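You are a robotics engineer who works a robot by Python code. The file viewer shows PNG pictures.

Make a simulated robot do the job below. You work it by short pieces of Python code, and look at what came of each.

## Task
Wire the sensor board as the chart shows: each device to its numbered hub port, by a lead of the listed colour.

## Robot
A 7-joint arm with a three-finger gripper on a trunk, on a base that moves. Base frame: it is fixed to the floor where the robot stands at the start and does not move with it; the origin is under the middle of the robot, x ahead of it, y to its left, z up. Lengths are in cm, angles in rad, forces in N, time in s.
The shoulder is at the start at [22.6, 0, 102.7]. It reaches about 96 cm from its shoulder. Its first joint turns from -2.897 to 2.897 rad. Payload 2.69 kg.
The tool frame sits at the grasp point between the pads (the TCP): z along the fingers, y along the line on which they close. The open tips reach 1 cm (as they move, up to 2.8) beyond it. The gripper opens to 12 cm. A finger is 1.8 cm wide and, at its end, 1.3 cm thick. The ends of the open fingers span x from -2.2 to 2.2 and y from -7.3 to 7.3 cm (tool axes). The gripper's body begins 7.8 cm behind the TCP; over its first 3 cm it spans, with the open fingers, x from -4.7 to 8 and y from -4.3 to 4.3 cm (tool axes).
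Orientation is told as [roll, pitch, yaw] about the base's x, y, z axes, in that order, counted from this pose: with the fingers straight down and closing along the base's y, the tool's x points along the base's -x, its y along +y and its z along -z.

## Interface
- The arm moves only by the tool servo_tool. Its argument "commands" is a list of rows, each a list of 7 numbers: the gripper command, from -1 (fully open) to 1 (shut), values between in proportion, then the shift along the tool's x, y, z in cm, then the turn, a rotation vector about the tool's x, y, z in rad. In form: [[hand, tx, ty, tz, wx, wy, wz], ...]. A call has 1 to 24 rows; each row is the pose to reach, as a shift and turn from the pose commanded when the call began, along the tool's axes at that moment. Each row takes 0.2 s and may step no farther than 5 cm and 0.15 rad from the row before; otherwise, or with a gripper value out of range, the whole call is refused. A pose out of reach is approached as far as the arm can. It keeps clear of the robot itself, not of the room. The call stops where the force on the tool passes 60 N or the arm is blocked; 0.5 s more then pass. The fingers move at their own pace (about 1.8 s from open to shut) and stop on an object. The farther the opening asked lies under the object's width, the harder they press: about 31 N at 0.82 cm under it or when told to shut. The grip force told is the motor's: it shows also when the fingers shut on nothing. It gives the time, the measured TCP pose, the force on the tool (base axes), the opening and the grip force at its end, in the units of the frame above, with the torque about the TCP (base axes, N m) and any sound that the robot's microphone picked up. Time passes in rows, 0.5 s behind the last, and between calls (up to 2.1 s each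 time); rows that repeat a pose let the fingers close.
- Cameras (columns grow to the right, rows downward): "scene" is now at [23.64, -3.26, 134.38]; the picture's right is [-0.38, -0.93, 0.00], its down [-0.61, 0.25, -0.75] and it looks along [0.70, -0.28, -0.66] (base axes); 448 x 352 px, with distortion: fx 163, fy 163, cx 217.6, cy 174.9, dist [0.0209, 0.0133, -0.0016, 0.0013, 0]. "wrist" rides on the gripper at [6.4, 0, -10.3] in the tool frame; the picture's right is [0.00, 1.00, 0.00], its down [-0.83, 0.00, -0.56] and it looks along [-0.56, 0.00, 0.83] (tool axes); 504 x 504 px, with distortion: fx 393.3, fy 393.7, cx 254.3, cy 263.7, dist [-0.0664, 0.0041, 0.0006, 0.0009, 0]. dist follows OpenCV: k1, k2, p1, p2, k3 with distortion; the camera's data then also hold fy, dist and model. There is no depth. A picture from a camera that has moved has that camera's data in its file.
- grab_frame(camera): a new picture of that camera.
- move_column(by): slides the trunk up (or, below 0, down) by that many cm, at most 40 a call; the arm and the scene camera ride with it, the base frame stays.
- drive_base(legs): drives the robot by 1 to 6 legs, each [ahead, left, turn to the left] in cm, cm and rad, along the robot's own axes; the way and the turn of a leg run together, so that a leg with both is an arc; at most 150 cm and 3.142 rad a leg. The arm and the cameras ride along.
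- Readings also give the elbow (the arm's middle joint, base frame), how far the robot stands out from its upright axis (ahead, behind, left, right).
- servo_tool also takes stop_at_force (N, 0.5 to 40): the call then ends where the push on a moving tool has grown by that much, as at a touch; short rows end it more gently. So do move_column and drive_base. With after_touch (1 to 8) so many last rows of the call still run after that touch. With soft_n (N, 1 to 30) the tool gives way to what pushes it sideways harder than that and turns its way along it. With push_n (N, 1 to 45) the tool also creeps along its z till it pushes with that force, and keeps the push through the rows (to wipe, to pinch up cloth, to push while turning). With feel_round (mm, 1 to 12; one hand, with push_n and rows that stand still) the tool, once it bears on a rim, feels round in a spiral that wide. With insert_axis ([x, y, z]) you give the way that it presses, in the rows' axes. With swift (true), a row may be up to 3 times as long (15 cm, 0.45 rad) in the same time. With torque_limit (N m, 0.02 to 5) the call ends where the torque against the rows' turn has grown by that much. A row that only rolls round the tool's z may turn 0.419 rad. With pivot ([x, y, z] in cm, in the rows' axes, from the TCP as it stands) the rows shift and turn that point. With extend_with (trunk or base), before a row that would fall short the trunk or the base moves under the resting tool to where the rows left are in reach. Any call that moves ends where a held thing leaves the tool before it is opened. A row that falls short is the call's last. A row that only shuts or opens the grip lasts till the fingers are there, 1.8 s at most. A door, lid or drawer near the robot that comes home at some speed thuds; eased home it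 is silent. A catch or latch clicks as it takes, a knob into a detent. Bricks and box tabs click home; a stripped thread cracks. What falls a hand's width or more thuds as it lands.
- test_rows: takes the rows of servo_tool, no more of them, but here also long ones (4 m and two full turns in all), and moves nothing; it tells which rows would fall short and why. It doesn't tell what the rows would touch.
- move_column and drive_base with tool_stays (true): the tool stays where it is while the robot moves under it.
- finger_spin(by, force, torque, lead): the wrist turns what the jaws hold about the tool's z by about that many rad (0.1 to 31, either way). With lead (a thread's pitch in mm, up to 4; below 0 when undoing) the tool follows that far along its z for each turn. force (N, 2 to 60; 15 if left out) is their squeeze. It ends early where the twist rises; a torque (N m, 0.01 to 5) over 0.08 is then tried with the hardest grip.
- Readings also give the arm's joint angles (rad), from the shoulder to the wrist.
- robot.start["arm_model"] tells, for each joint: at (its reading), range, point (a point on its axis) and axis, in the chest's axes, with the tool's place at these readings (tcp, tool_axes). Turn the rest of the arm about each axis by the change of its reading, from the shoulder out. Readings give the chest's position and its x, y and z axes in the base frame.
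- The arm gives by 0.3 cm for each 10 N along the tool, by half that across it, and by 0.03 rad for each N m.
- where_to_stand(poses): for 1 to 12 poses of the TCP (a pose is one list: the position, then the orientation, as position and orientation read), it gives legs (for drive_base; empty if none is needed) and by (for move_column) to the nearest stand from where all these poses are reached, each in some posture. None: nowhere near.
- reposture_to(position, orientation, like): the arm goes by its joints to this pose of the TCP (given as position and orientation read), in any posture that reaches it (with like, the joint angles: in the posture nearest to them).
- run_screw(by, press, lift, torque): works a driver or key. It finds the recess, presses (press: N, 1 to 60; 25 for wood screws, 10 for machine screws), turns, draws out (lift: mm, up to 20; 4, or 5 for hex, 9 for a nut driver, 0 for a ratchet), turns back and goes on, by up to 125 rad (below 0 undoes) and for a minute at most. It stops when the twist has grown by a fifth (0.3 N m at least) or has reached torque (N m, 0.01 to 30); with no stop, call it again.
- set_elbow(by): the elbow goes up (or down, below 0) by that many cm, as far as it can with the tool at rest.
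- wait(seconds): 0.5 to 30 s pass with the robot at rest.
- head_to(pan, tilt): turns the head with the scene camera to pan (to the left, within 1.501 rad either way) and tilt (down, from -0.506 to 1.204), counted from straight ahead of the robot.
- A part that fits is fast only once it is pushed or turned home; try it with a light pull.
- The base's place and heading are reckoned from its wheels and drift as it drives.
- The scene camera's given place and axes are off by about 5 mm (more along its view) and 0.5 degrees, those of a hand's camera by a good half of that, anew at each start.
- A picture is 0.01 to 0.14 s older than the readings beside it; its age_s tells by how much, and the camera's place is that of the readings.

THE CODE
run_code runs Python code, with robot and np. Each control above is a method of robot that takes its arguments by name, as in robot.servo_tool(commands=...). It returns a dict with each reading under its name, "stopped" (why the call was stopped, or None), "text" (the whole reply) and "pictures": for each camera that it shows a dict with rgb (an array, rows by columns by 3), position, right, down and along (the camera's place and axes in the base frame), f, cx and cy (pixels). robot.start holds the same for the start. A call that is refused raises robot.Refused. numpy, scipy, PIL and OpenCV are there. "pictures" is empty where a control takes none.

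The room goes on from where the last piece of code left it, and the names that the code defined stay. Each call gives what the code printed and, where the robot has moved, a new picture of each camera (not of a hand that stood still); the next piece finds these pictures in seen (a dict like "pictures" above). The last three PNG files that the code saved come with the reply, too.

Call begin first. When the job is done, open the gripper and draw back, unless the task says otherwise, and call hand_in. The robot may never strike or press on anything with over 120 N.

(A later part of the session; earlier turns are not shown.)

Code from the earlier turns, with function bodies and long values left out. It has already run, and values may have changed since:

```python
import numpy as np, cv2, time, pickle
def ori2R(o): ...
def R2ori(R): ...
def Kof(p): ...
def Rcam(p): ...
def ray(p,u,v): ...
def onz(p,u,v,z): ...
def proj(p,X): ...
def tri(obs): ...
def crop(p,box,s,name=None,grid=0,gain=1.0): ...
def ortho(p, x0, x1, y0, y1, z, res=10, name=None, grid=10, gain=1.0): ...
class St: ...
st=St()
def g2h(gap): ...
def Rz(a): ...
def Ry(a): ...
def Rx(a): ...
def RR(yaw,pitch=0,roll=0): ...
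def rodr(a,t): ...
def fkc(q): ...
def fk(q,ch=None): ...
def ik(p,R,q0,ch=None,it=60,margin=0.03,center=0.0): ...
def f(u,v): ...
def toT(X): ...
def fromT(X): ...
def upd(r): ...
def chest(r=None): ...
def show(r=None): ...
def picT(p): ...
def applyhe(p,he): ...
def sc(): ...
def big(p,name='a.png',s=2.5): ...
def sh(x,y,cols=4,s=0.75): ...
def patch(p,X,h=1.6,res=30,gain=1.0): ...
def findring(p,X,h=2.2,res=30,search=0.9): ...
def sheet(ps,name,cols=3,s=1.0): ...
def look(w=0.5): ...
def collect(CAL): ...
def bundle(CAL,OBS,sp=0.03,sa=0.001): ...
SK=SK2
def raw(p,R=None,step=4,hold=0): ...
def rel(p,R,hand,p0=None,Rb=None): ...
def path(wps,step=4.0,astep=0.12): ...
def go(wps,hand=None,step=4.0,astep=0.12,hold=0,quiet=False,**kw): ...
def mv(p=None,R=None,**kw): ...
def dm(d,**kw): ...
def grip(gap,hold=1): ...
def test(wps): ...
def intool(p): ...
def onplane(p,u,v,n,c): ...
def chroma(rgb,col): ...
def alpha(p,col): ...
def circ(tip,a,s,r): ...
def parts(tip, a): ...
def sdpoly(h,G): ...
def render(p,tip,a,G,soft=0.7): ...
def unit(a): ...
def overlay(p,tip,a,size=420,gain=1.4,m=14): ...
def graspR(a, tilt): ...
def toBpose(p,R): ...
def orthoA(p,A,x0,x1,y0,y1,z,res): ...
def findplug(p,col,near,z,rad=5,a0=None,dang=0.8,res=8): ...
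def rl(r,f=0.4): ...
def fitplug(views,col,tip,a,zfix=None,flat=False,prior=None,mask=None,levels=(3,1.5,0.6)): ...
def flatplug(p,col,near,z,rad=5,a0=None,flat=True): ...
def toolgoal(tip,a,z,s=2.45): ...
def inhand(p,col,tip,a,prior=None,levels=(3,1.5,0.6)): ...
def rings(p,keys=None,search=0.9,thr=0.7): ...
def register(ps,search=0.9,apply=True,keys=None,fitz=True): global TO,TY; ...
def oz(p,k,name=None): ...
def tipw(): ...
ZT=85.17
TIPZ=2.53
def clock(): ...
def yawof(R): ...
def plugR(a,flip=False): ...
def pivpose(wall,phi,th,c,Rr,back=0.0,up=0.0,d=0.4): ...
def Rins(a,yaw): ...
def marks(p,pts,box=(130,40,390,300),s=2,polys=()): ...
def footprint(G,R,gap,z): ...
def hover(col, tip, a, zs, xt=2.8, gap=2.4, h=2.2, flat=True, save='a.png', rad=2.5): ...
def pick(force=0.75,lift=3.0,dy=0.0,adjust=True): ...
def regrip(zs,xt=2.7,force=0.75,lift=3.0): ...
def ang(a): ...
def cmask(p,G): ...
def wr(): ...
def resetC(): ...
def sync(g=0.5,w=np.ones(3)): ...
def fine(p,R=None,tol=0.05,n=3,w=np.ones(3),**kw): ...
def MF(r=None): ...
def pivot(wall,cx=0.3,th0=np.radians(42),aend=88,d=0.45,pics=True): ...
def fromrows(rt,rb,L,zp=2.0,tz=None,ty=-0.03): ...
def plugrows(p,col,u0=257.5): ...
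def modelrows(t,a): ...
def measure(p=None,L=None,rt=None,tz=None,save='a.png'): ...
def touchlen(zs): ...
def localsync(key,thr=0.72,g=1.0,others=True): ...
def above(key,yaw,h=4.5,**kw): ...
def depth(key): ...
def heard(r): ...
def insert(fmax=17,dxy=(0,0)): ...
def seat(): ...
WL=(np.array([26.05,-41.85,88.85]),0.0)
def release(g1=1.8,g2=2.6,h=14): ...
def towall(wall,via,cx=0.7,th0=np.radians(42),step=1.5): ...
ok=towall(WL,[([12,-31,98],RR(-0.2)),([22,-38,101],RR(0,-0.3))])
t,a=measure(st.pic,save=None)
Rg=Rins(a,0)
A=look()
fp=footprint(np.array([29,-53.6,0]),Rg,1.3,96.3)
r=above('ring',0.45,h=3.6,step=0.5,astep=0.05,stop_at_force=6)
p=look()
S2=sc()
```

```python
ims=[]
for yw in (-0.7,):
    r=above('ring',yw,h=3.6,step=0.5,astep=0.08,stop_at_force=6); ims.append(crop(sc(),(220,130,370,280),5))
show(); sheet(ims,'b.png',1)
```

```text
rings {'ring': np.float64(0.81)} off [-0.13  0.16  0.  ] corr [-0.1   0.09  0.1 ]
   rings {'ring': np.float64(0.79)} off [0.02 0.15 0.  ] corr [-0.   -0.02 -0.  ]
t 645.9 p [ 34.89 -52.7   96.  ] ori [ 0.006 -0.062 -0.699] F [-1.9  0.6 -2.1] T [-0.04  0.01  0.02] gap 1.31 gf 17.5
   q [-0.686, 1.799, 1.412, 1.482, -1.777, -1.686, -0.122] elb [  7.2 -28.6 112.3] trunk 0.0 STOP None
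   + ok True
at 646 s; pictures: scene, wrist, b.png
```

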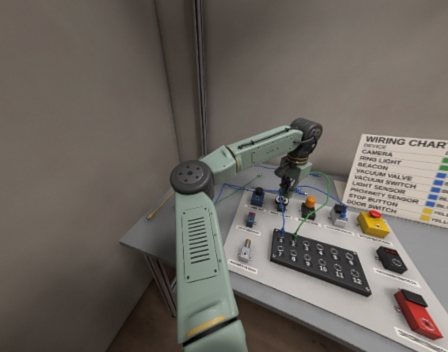

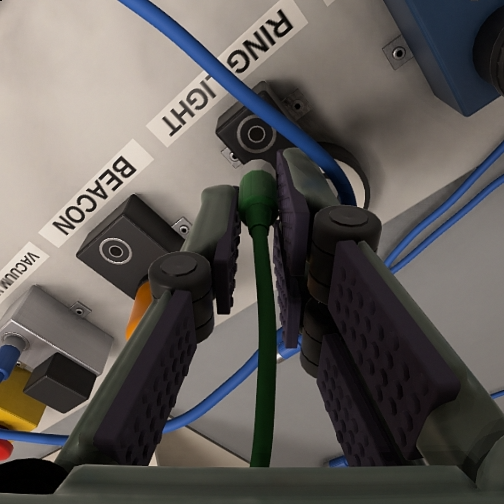

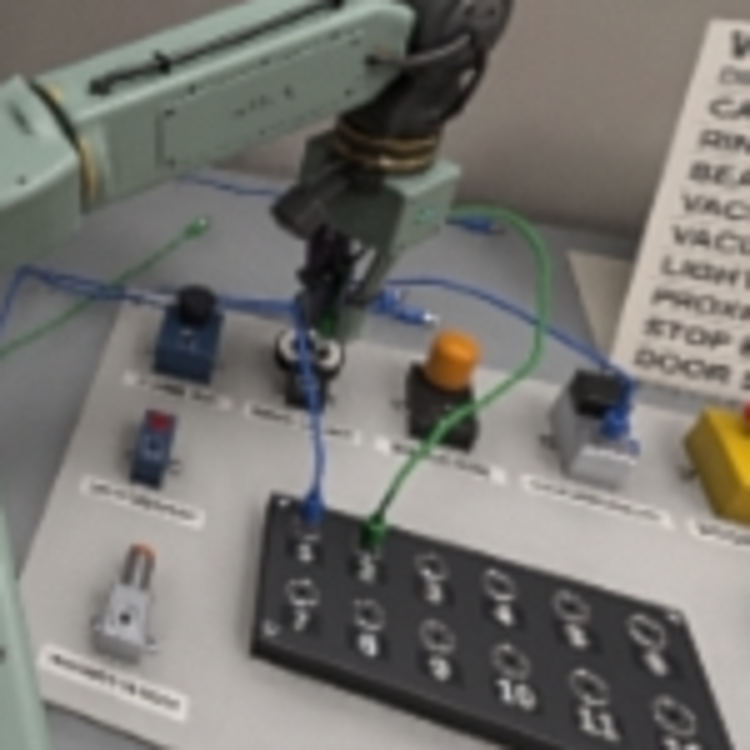

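```python
r=above('ring',0.7,h=3.6,step=0.5,astep=0.08,stop_at_force=6); t,a=measure(save='b.png')
r=above('ring',0.7,h=3.6,step=0.5,astep=0.08,stop_at_force=6)
ok=insert()
if ok and seat():
    if release(h=16):
        A=look(); go([([20,-50,112],RR(0,0))],hand=g2h(9),step=2); B=look(); big(B,'c.png',1.6)
sheet([crop(p,(170,100,350,280),2.5,None,0,1.4) for p in (st.pre,st.post)],'a.png',2)
```

```text
rings {'ring': np.float64(0.86)} off [-0.08  0.02  0.  ] corr [-0.04 -0.07 -0.1 ]
   rings {'ring': np.float64(0.87)} off [-0.11 -0.    0.  ] corr [0.1  0.01 0.08]
   measure rows 198.0 169.5 uc 257.8 tip [ 0.85 -0.    4.2 ] ang 90.1 pivot x 0.85 gap 1.25
   no ring seen
   no ring seen
   no ring seen
   SOUND heard snap
   depth,Fz,Fxy [(-0.08, 0.3, 1.3), (-0.09, 0.4, 1.7), (0.24, 1.7, 0.2), (0.26, 2.5, 0.7), (0.18, 3.6, 0.6), (0.33, 5.1, 2.3), (0.45, 8.0, 2.8), (0.45, 8.4, 2.6), (0.79, 8.7, 2.8), (0.95, 8.1, 3.3)] snap True
   pressed [-0.2  1.3 16.3] depth 1.04
   pulled [-0.4 -1.2 -4.5] depth 0.95
STOPPED: stopped in row 13: the force on the tool changed by as much as was asked; the commanded pose now lies on the row's line, as far along as the tool got
at 679 s; pictures: scene, wrist, b.png, a.png
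```

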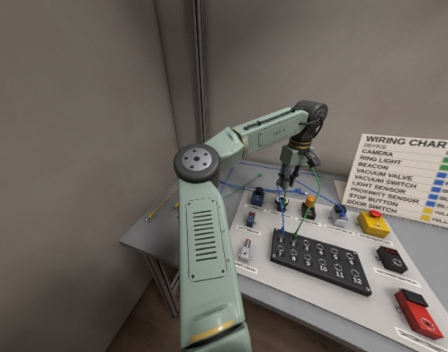

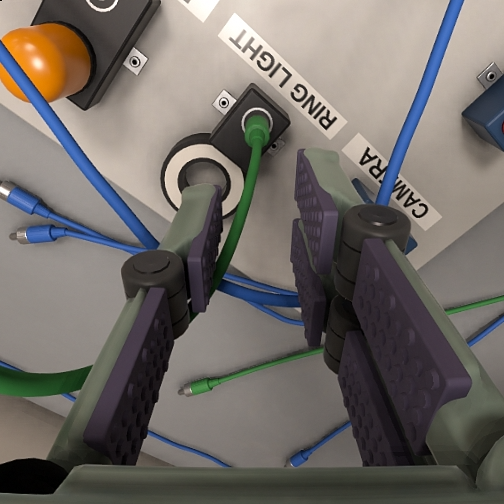

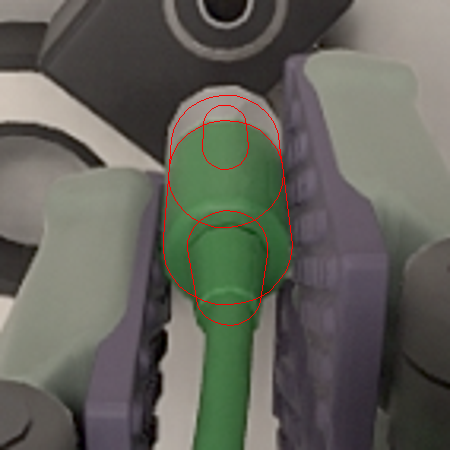

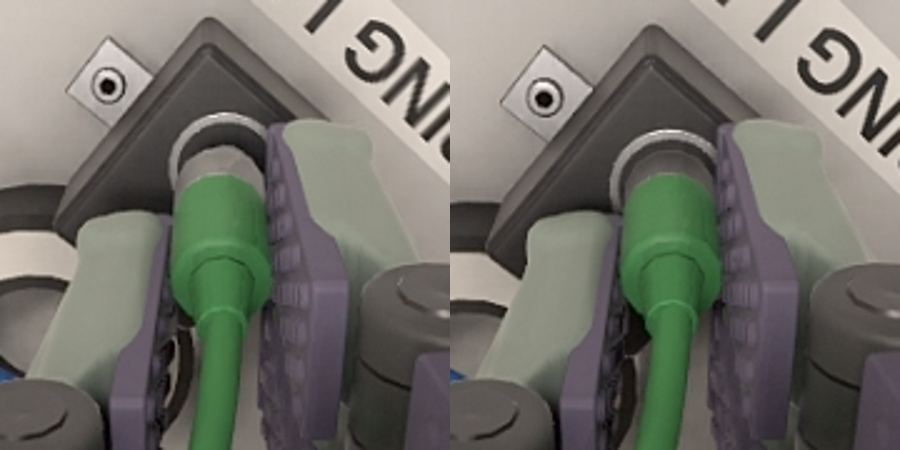

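```python
p=look(1.0); show()
S2=sc(); crop(S2,(240,120,360,250),7,'b.png',gain=1.3)
```

```text
t 680.3 p [ 34.89 -52.05 100.42] ori [-0.004  0.009  0.698] F [-2.9 -3.5 -2.9] T [-0.07  0.07  0.  ] gap 2.57 gf 0.1
   q [-0.653, 1.943, 1.477, 1.356, -1.927, -1.731, -1.436] elb [  6.4 -30.1 116.9] trunk 0.0 STOP None
   + mean force [-3.6, -3.11, -2.47]
at 680 s; pictures: scene, wrist, b.png
```

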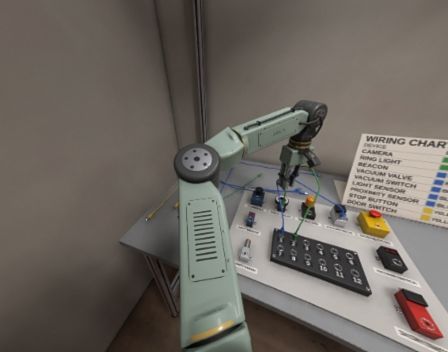

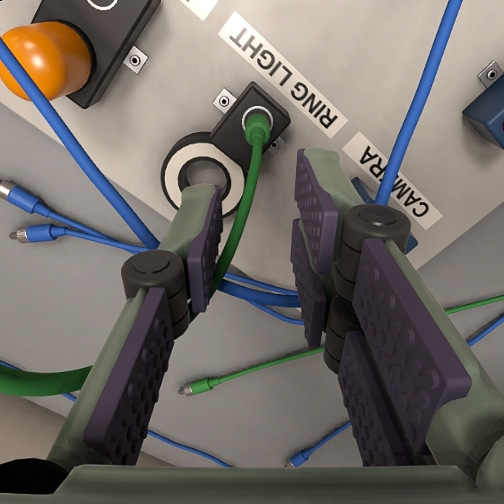

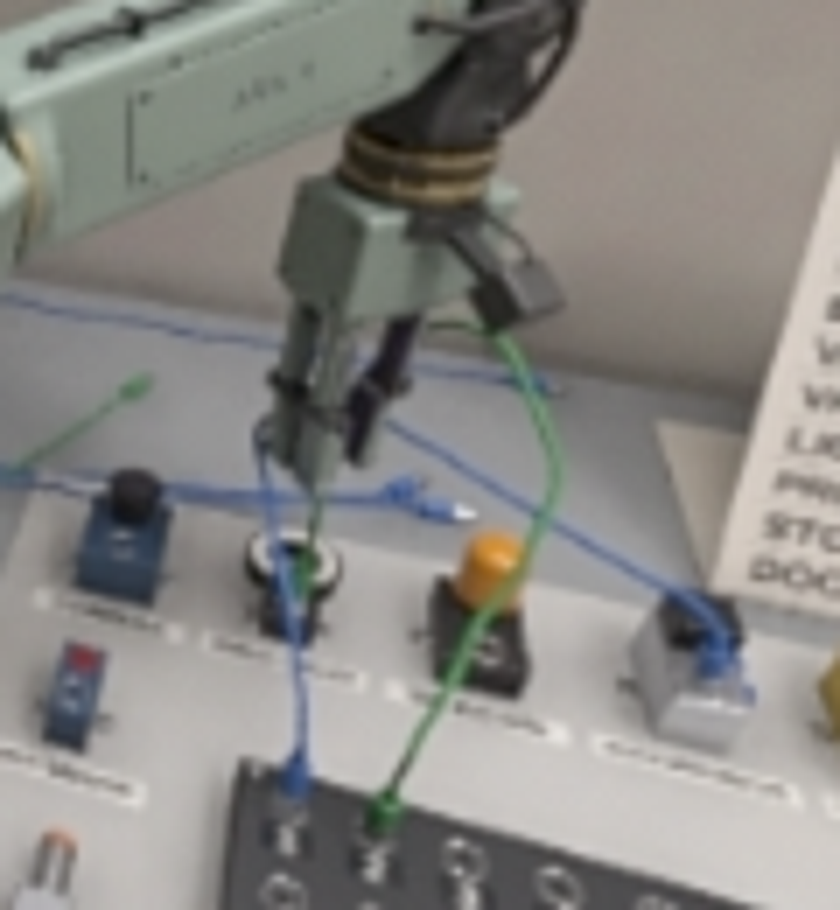

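```python
r=dm([-2.5,-2.0,-0.3],step=0.3,hold=3); print(MF().round(1))
r=dm([-1.5,-1.0,4],step=0.4,hold=3,stop_at_force=4); print(MF().round(1)); A=look()
if r['ok']:
    r=dm([0,0,6],step=0.5,hold=3,stop_at_force=4); print(MF().round(1))
B=look(); show()
S2=sc(); crop(S2,(240,120,360,250),7,'b.png',gain=1.3)
```

```text
[-0.3  0.1 -0.2]
[-0.2 -0.2  0.2]
[ 0.1 -0.1 -0. ]
t 690.4 p [ 30.9  -54.78 110.38] ori [-0.002  0.004  0.701] F [-0.1  0.2  0.1] T [ 0.01 -0.03 -0.01] gap 2.57 gf 0.1
   q [-0.628, 2.079, 1.363, 1.318, -2.037, -1.869, -1.504] elb [  4.9 -32.4 121.5] trunk 0.0 STOP None
   + mean force [-0.16, -0.12, 0.34]
at 690 s; pictures: scene, wrist, b.png
```

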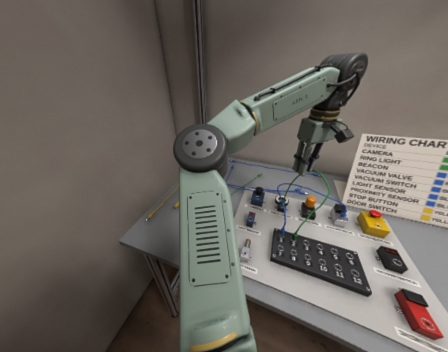

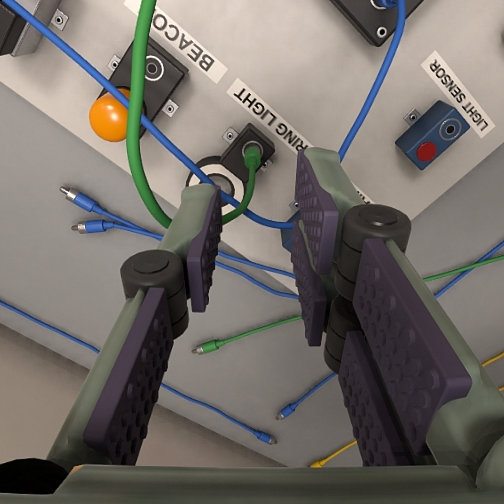

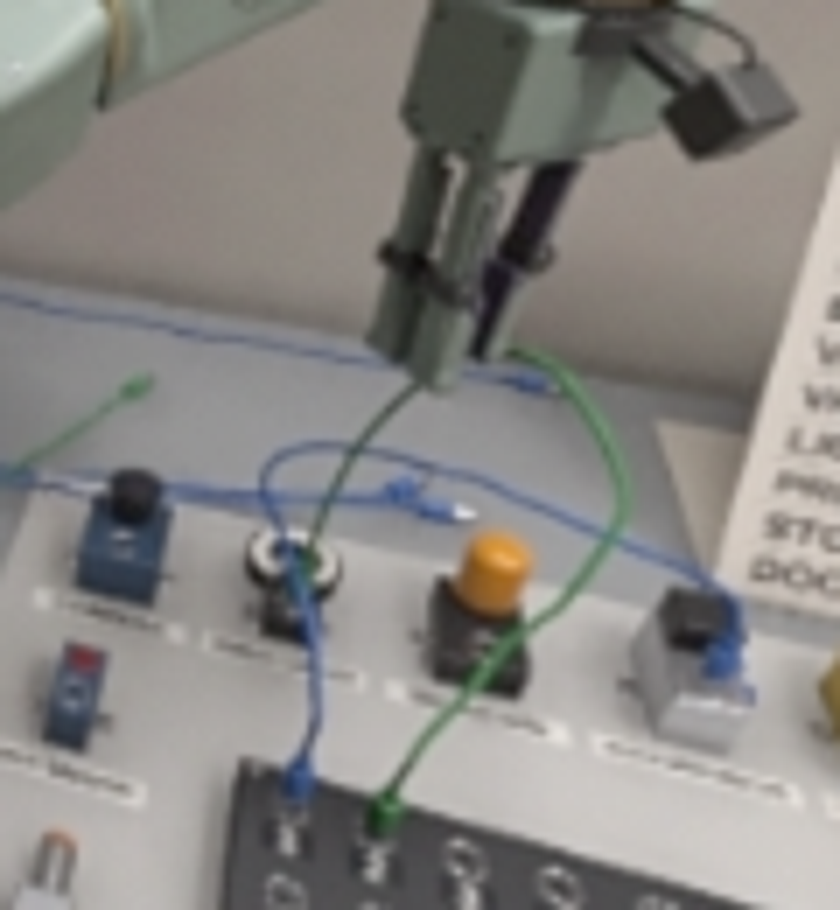

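```python
go([([26,-45,112],RR(0.3)),([16,-20,102],RR(0,0.1))],hand=g2h(3),step=2.5,hold=1); sync(0.8); A=look()
tip,a,e,s_=flatplug(A,'g',[16.3,-18],85.8,rad=2.5); print(tip,a,e,s_)
res=hover('g',tip,a,ZT,xt=2.6,gap=2.4,save=None)
t,aa=pick(adjust=False)
def place(zs,gap=2.6,up=4):
    t,aa=st.H; G=st.Cp.copy(); G[2]=zs+max(TIPZ,t[2]+0.625)+0.6; mv(G,step=1.0,stop_at_force=6)
    dm([0,0,-1.5],step=0.15,stop_at_force=3.5,quiet=True); grip(gap,hold=1); dm([0,0,up],step=1)
go([([18,-21,94],RR(-0.3)),([21,-29,94],RR(0)),([20,-31.5,91],RR(0.05))],step=1); place(ZT)
mv([14,-26,100],RR(0,0.1),hold=1,hand=g2h(6)); B=look(); big(B,'a.png',1.4)
```

```text
[ 13.502 -17.544  85.801] [-0.969  0.248  0.001] 0.05573007930239027 0.7822914300962936
   plug [ 13.41 -17.31  85.8 ] [-0.966  0.26   0.004] e 0.074 s 0.81
   touch: tips over surface 0.23 stopped True
   gap 1.29 gf 17.1
   in hand [2.7  0.08 1.87] [ 1.    0.03 -0.04] 0.059 gap 1.29
at 719 s; pictures: scene, wrist, a.png
```

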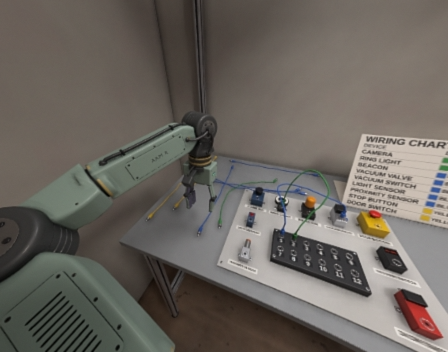

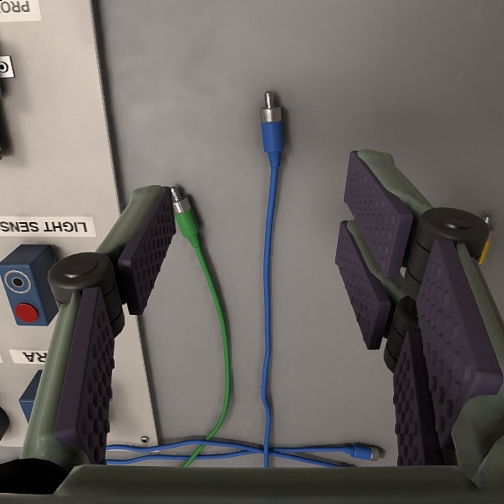

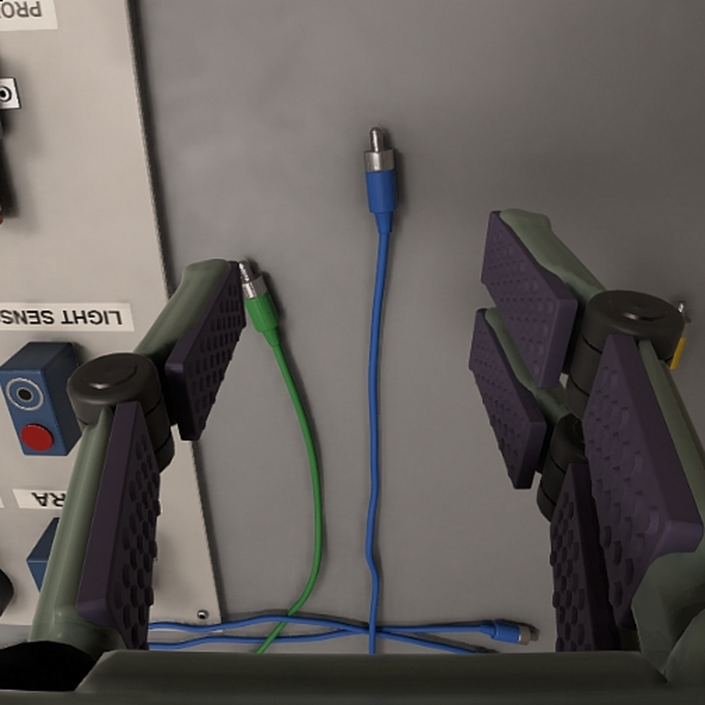

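```python
tip,a,e,s_=flatplug(B,'b',[14,-25.2],85.8,rad=2.5); print(tip,a,e,s_)
res=hover('b',tip,a,ZT,xt=3.0,gap=2.4,save=None)
t,aa=pick(); P0=st.pic
wp=[([20,-25,102],RR(0,-0.2)),([30,-25,118],RR(0,-0.55)),([36,-25,131],RR(0,-0.8))]
test(wp); r=go(wp,step=2); S1=sc()
def land(P,D,hs=(8,16,24),yaw=0.0):
    D=unit([D[0],D[1],0]); R=RR(yaw,-0.8); G=np.array([P[0],P[1],P[2]+41.9])-Rz(yaw)@[8.7,0,0]
    return [(G+[0,0,4],R),(G+[0,0,0.6],R)]+[(G+D*h-[0,0,42-np.sqrt(42**2-h*h)+h*0.07],R) for h in hs]
wp=land([11,-23,ZT],[0.67,-0.74]); test(wp)
go(wp[:1],step=2); upd(robot.wait(seconds=1.5)); S2=sc(); r=go(wp[1:],step=1.2); S3=sc()
ok=towall(WL,[([23,-41.8,106],RR(0,-0.7))]); S4=sc()
sheet([crop(S,(130,110,350,290),3) for S in (S1,S2,S3,S4)],'a.png',2); overlay(intool(P0),t,aa,350).save('b.png')
```

```text
[ 10.955 -25.326  85.803] [-0.996 -0.088  0.002] 0.026802526130016754 0.825623699437792
   plug [ 10.82 -25.32  85.8 ] [-0.996 -0.087  0.006] e 0.031 s 0.85
   touch: tips over surface 0.13 stopped True
   caged [2.95 0.04 2.02] [ 1.    0.01 -0.01] 0.11
   gap 1.26 gf 17.7
   in hand [2.96 0.   1.96] [ 1.    0.01 -0.03] 0.017 gap 1.26
every row is in reach
every row is in reach
at 756 s; pictures: scene, wrist, a.png, b.png
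```

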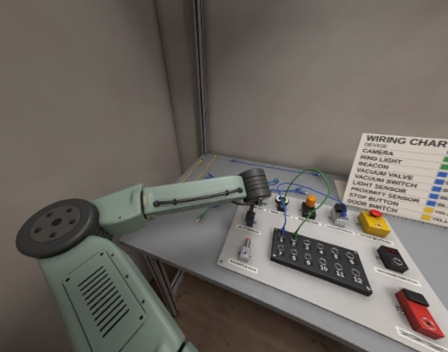

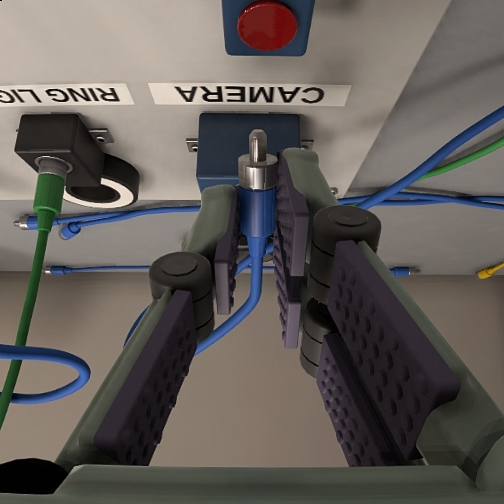

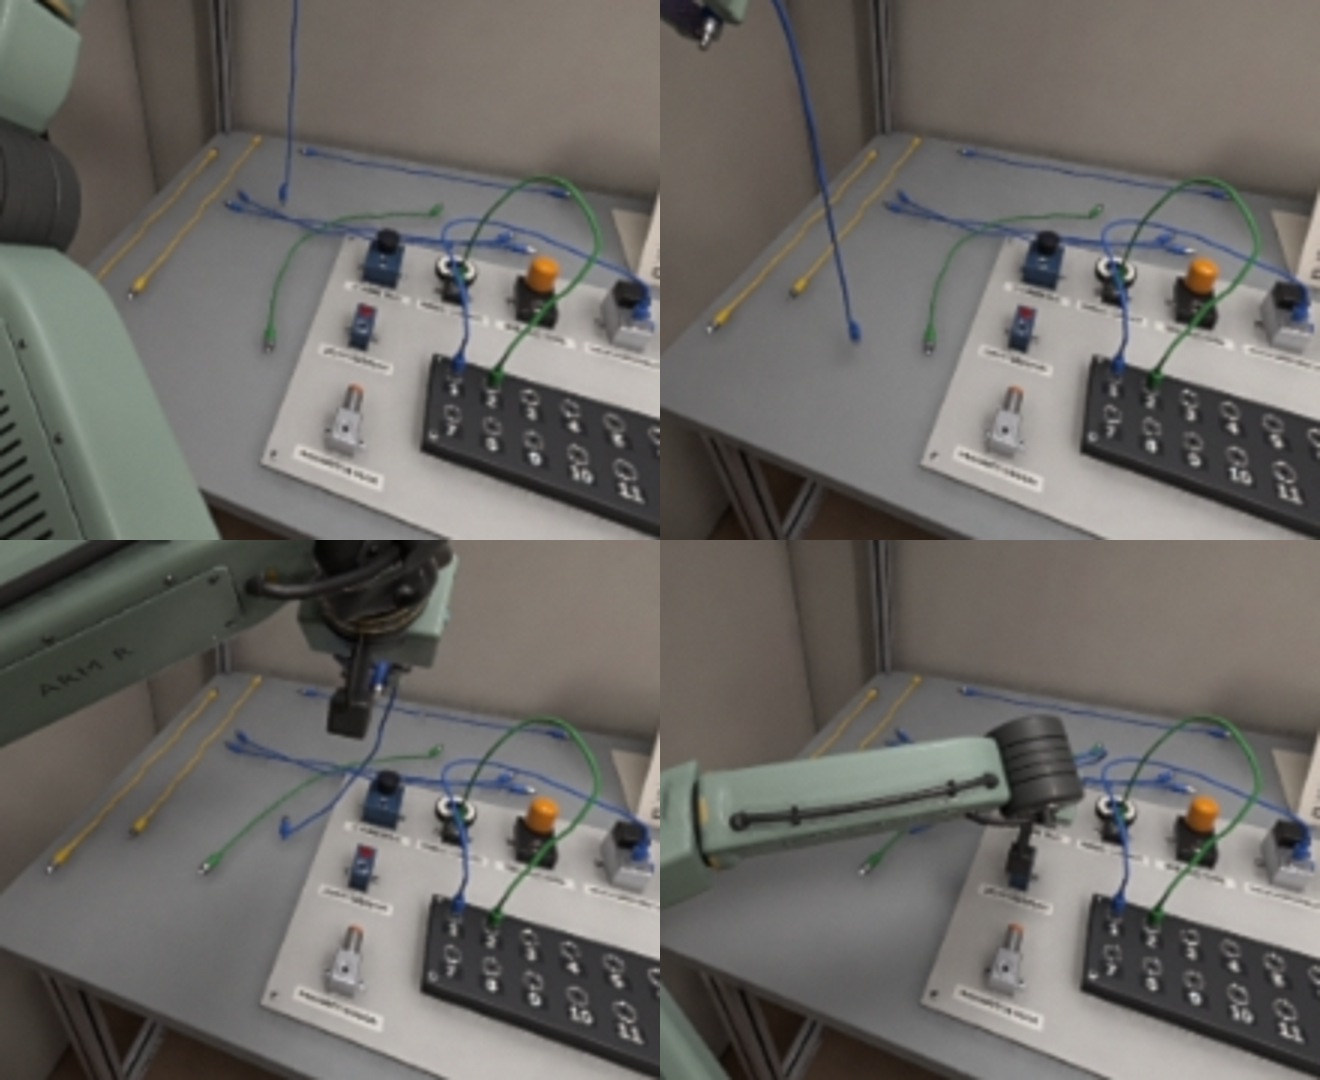

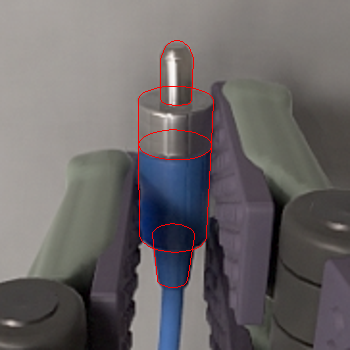

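```python
seq=pivot(WL); st.L-=0.12; mv([28.5,-41.85,97],hold=1); t,a=measure(save='b.png'); print('pinx',st.pinx)
r=go([([24,-42,100],RR(0.1)),([13,-47,103],RR(0.5))],step=1.5); A=look()
S2=sc(); crop(S2,(130,130,370,310),4,'a.png')
```

```text
piv 0.2 F [ 6.9  0.7 -0.7] gap 1.26
   piv 0.45 F [10.2  0.3  0.1] gap 1.26
   piv 0.72 F [ 4.3 -0.2  1.2] gap 1.26
   piv 1.0 F [ 2.9 -0.6  1.1] gap 1.26
   measure rows 202.6 169.8 uc 257.7 tip [ 0.99 -0.01  4.19] ang 85.6 pivot x 0.83 gap 1.26
pinx 0.8331890654895265
at 773 s; pictures: scene, wrist, b.png, a.png
```

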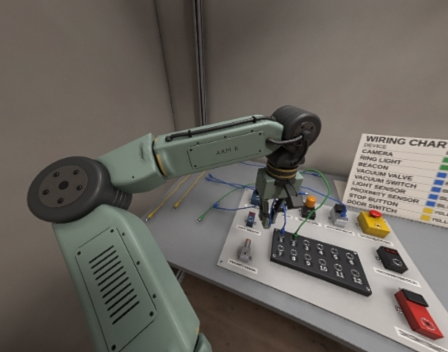

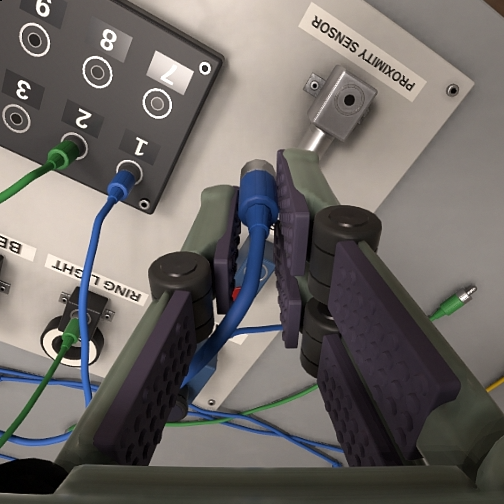

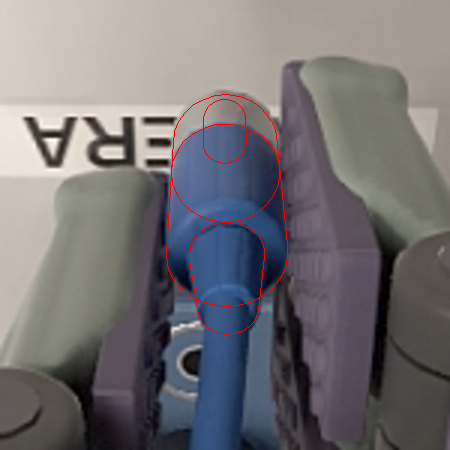

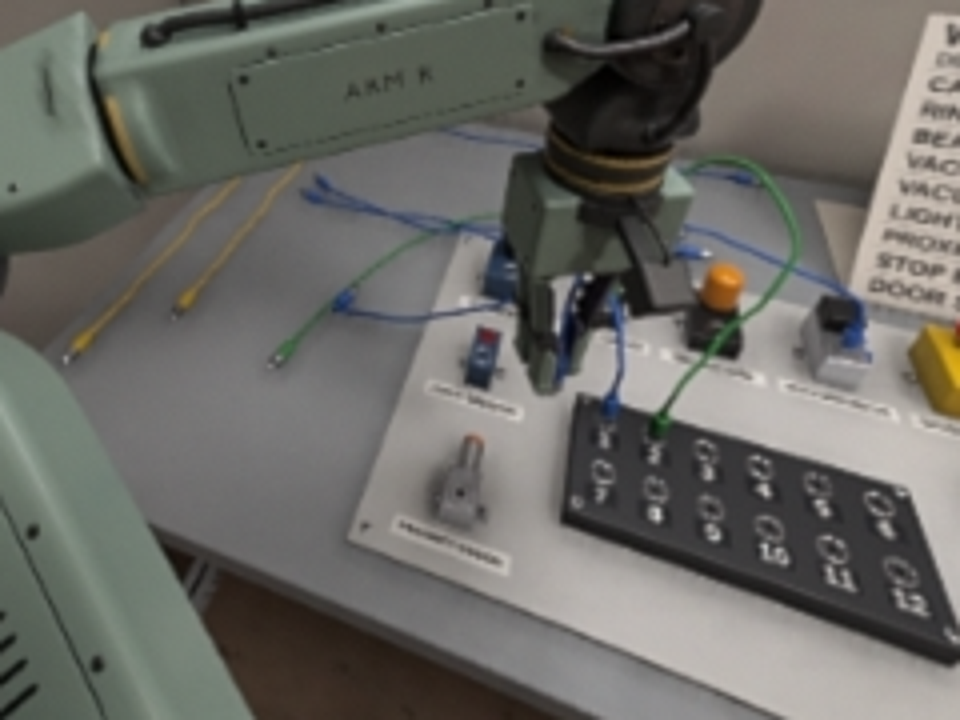

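```python
t,a=st.H; yw=np.radians(96); Rg=Rins(a,yw); G=SK['p3']-Rg@t
wp=[([13.5,-56,102],RR(1.2)),([14.5,-60,98],Rg)]; test(wp+[(G,Rg)])
go(wp,step=1.5,astep=0.1)
r=above('p3',yw,h=4.2,step=0.5,stop_at_force=5); show(); p=look(); measure(p,save=None); print(MF().round(1))
marks(p,[SK['p3']],box=(0,0,504,504),s=1.4).save('a.png')
S2=sc(); crop(S2,(160,130,400,310),4,'b.png')
```

```text
every row is in reach
   rings {'p3': np.float64(0.94), 'p9': np.float64(0.97), 'p4': np.float64(0.98), 'p10': np.float64(0.98)} off [ 0.02 -0.13  0.  ] corr [0.09 0.   0.02]
   rings {'p3': np.float64(0.93), 'p9': np.float64(0.96), 'p4': np.float64(0.98), 'p10': np.float64(0.98)} off [-0.05 -0.2   0.  ] corr [-0.01 -0.03 -0.02]
t 779.7 p [ 19.66 -59.98  96.78] ori [ 0.    -0.075  1.675] F [-0.6  0.3 -0.3] T [-0.01 -0.01 -0.01] gap 1.26 gf 17.8
   q [-0.731, 2.0, 1.407, 1.927, -2.009, -1.637, -2.89] elb [  4.2 -28.7 118.8] trunk 0.1 STOP None
   + ok True
   measure rows 198.9 169.7 uc 258.2 tip [0.86 0.01 4.19] ang 89.5 pivot x 0.84 gap 1.26
[-0.9 -0.1  0. ]
at 781 s; pictures: scene, wrist, a.png, b.png
```

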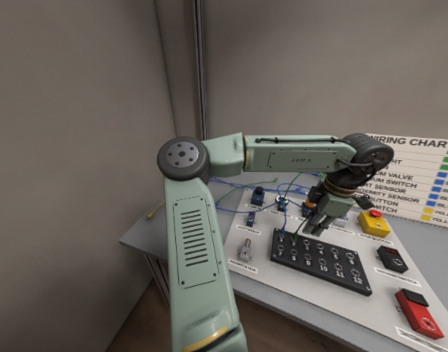

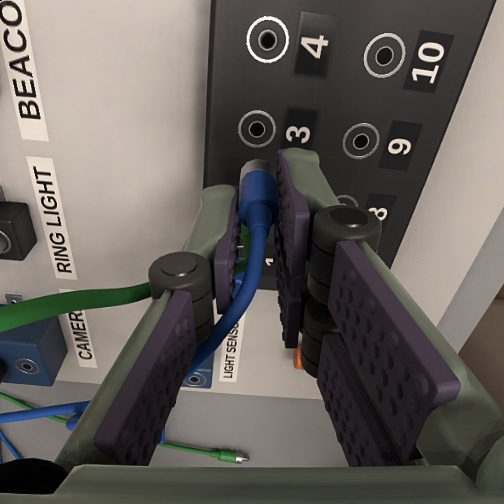

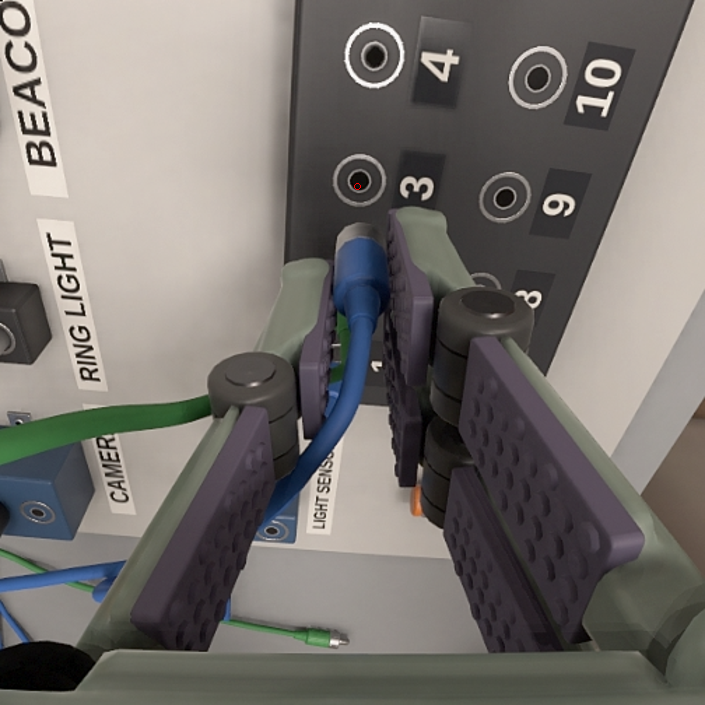

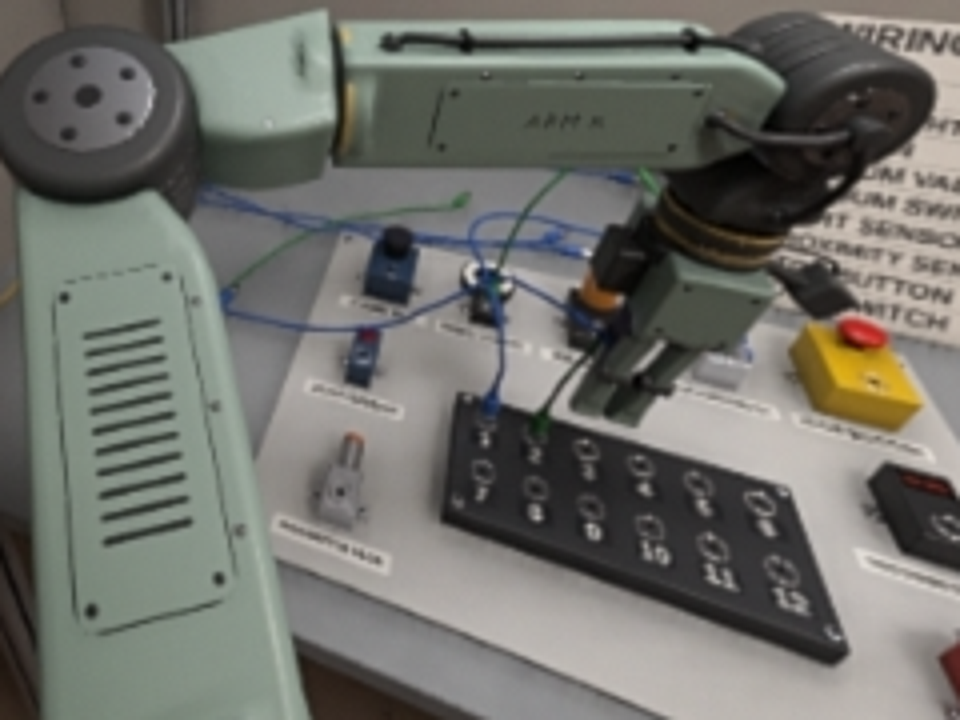

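```python
r=above('p3',yw,h=4.2,step=0.5,stop_at_force=5)
ok=insert()
def release(g1=1.8,g2=2.6,h=14,drift=(0,0)):
    grip(g1,hold=1); r=dm([0,0,3.5],step=0.5,stop_at_force=5)
    if r['ok']: grip(g2); r=dm([drift[0],drift[1],h-3.5],step=0.4,stop_at_force=4,hold=2)
    print('   released',r['ok'],MF().round(1)); return r['ok']
if ok and seat():
    if release(h=15,drift=(-3,-1)):
        go([([12,-52,110],RR(0.6)),([16,-36,106],RR(0,0.1))],hand=g2h(10),step=2); B=look(); big(B,'c.png',1.6)
sheet([crop(p,(170,100,350,280),2,None,0,1.4) for p in (st.pre,st.post)],'a.png',2)
```

```text
rings {'p3': np.float64(0.91), 'p9': np.float64(0.95), 'p4': np.float64(0.92), 'p10': np.float64(0.98)} off [ 0.03 -0.03  0.  ] corr [-0.07 -0.05  0.03]
   rings {'p3': np.float64(0.92), 'p9': np.float64(0.95), 'p4': np.float64(0.92), 'p10': np.float64(0.98)} off [ 0.01 -0.07  0.  ] corr [0.04 0.01 0.1 ]
   rings {'p9': np.float64(0.95), 'p4': np.float64(0.94), 'p10': np.float64(0.98)} off [ 0.03 -0.19  0.  ] corr [ 0.04  0.07 -0.01]
   SOUND heard snap
   depth,Fz,Fxy [(-0.15, -0.2, 0.4), (0.2, 0.1, 0.4), (0.28, 3.1, 1.9), (0.43, 5.0, 2.8), (0.4, 7.0, 3.4), (0.61, 9.9, 3.4), (0.67, 8.1, 4.2), (0.91, 7.8, 2.2)] snap True
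   pressed [-0.4  1.2 18. ] depth 0.87
   pulled [-2.  -0.2 -3.2] depth 1.0
   released True [-0.  -0.3 -0.1]
at 816 s; pictures: scene, wrist, c.png, a.png
```

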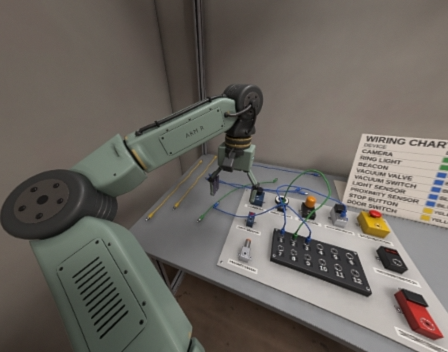

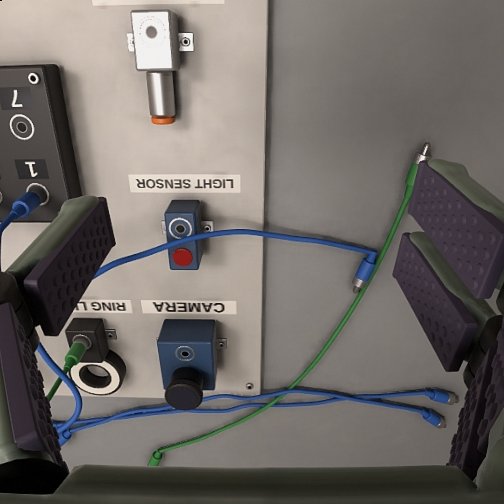

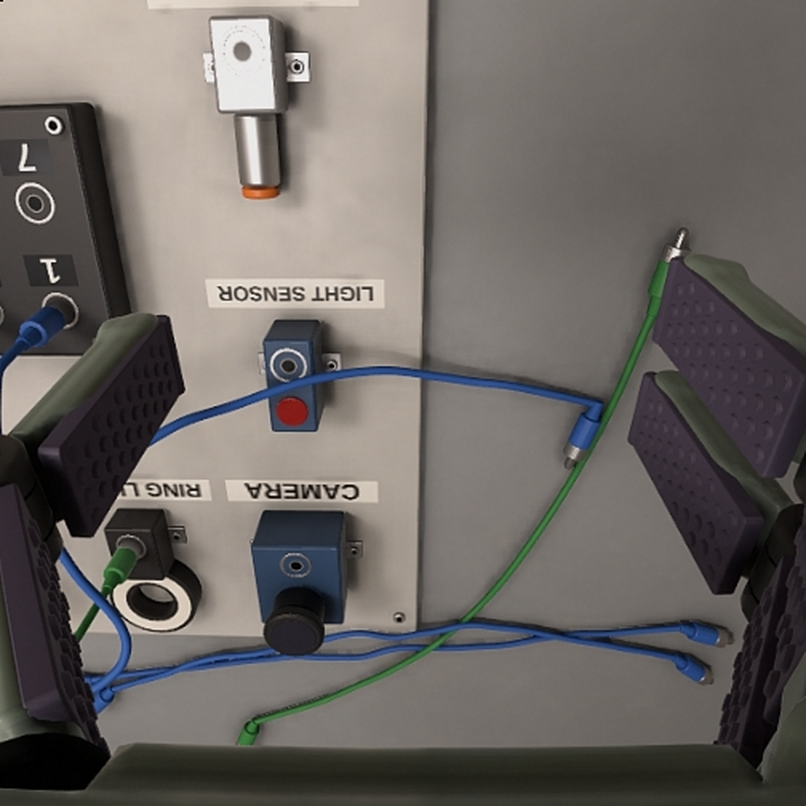

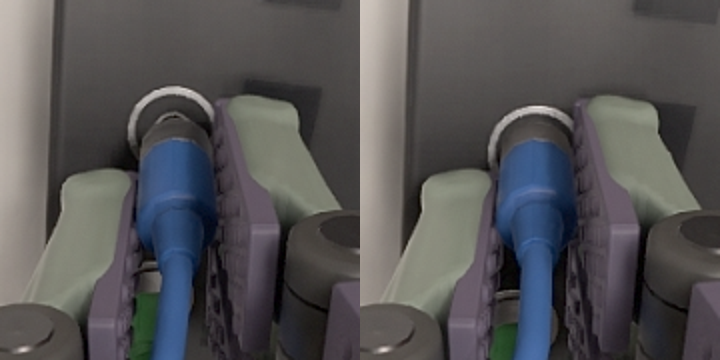

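```python
X1=onz(B,345,246,85.45); X2=onz(B,372,252,85.6); print(X1,X2)
d=unit((X2-X1)*[1,1,0]); Rg=plugR(d); G=X1-d*0.9; G[2]=ZT+TIPZ+2.5
go([([20,-31,100],RR(-0.8)),(G,Rg)],hand=g2h(2.4),step=2,hold=1); sync(0.7); A=look(); show()
G0=G.copy(); G0[2]=0
marks(A,[X1,X2],box=(110,20,400,400),s=1.8,polys=footprint(G0,Rg,2.0,ZT)).save('a.png')
```

```text
[ 25.586 -28.039  85.45 ] [ 26.097 -25.586  85.6  ]
t 820.3 p [ 25.45 -28.72  90.07] ori [ 0.006 -0.001 -1.775] F [-0.2  0.4  0.9] T [-0.01 -0.02  0.01] gap 2.4 gf 0.1
   q [-1.25, 1.665, 1.401, 1.737, -1.693, -1.716, 1.285] elb [ -7.7 -15.  107.8] trunk 0.1 STOP None
   + mean force [0.16, 0.27, 0.21]
at 820 s; pictures: scene, wrist, a.png
```

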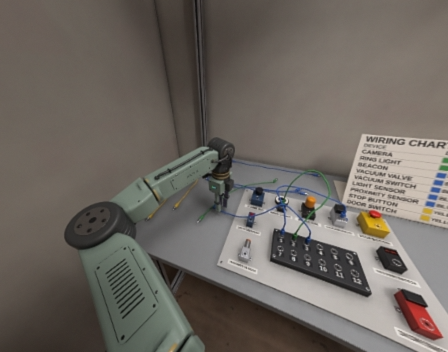

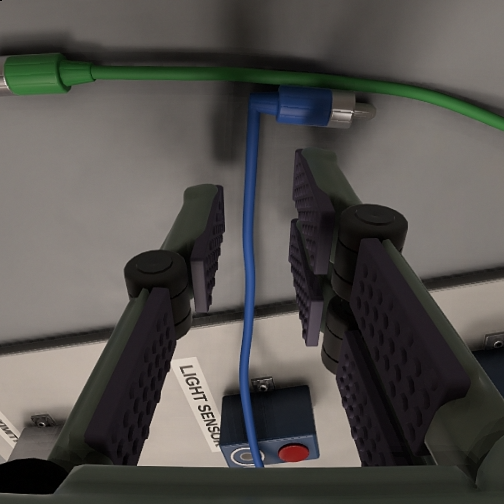

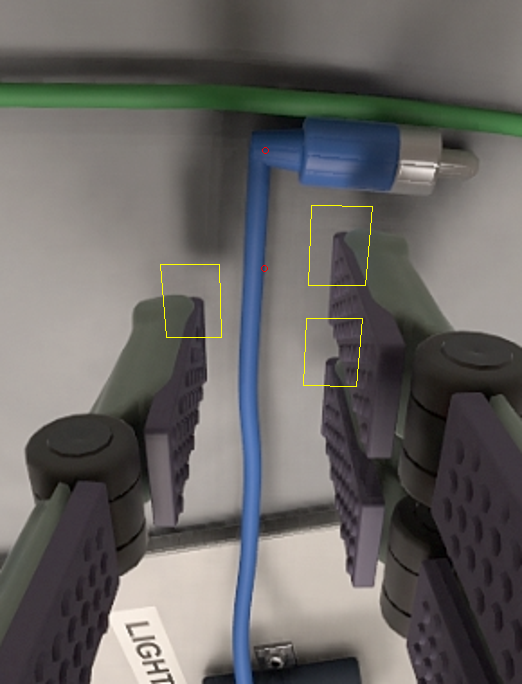

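```python
dm([-0.1,-0.3,-1.5],step=0.5); dm([0,0,-1.4],step=0.15,stop_at_force=3.5,quiet=True); grip(0.25,hold=2); show()
go([(st.Cp+[0,-0.5,4.5],None),([17.5,-30.0,92.5],RR(-1.5)),([17,-30.0,88.6],RR(-1.5))],step=0.8); A=look(); print(MF().round(1))
grip(2.4); dm([0,0,6],step=1); go([([12,-36,106],RR(0,0.1))],hand=g2h(10),step=2); B=look(); big(B,'c.png',1.4)
S2=sc(); crop(S2,(160,130,400,310),4,'b.png')
```

```text
t 825.4 p [ 25.12 -29.07  87.77] ori [ 0.005 -0.001 -1.772] F [-0.4 -0.7  0.1] T [0.03 0.01 0.02] gap 0.39 gf 5.6
   q [-1.255, 1.63, 1.426, 1.759, -1.656, -1.696, 1.274] elb [ -7.9 -15.  106.3] trunk -0.1 STOP None
   + mean force [-0.03, 0.05, 0.18]
   + ok True
[-0.1 -0.3 -0.6]
at 837 s; pictures: scene, wrist, c.png, b.png
```

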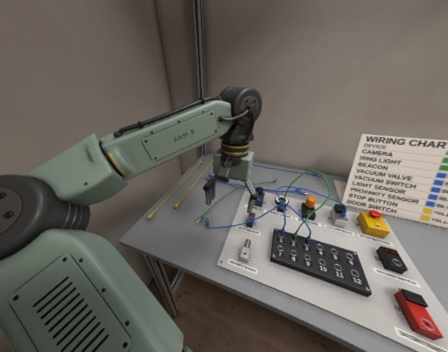

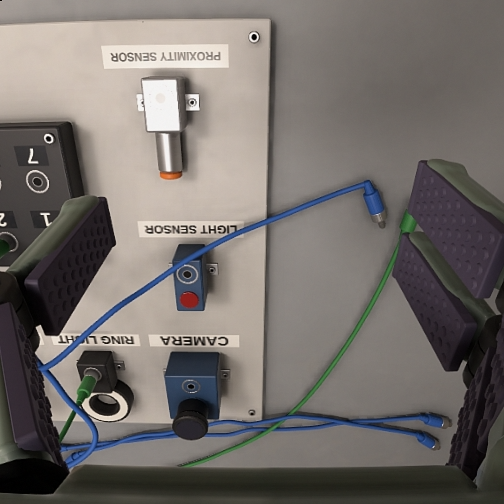

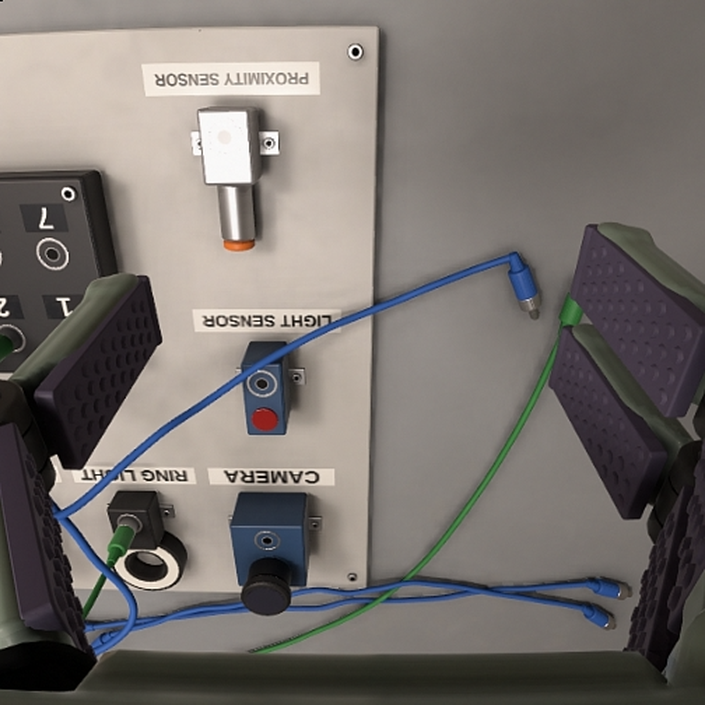

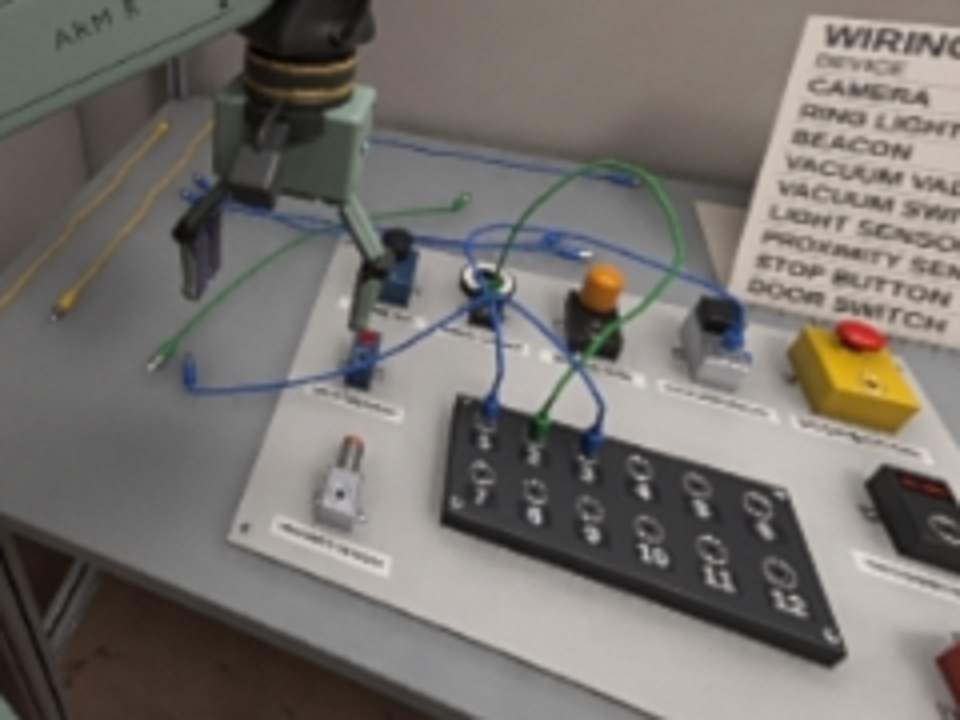

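```python
mv([8,-40,110],RR(0,-0.1),hand=-1)
def drive(du,dv=0):
    r=upd(robot.drive_base(legs=[[float(du),float(dv),0]])); resetC(); print('drive',r['stopped'],'chest',chest()[0].round(1)); return r
drive(11)
go([([16,-62,111],RR(0,-0.1))],step=2,hold=1); A=look(); register([A],search=1.5,keys=[k for k in SK if k not in st.used]); resetC()
wp=[([22,-48,114],RR(0,-0.15)),([38,-44,110],RR(0,0))]; test(wp); go(wp,step=2,hold=1); B=look(); show()
ortho(B,36,74,-76,-10,85.6,18,'a.png',gain=1.3)
```

```text
drive None chest [-20.5 -48.1 103.8]
register: n 12 shift [ 0.035  0.094 -0.019] yaw -0.0011 med px 0.03 max 0.2
every row is in reach
t 846.9 p [ 37.86 -43.98 109.85] ori [-0.001 -0.003 -0.002] F [-0.8 -0.2 -0.6] T [ 0.01  0.01 -0.01] gap 11.96 gf 0.0
   q [-0.911, 1.953, 1.168, 1.524, -1.967, -1.958, -0.754] elb [ 11.7 -23.9 118.5] trunk -0.2 STOP None
   + mean force [-0.25, -0.07, -0.11]
at 847 s; pictures: scene, wrist, a.png
```

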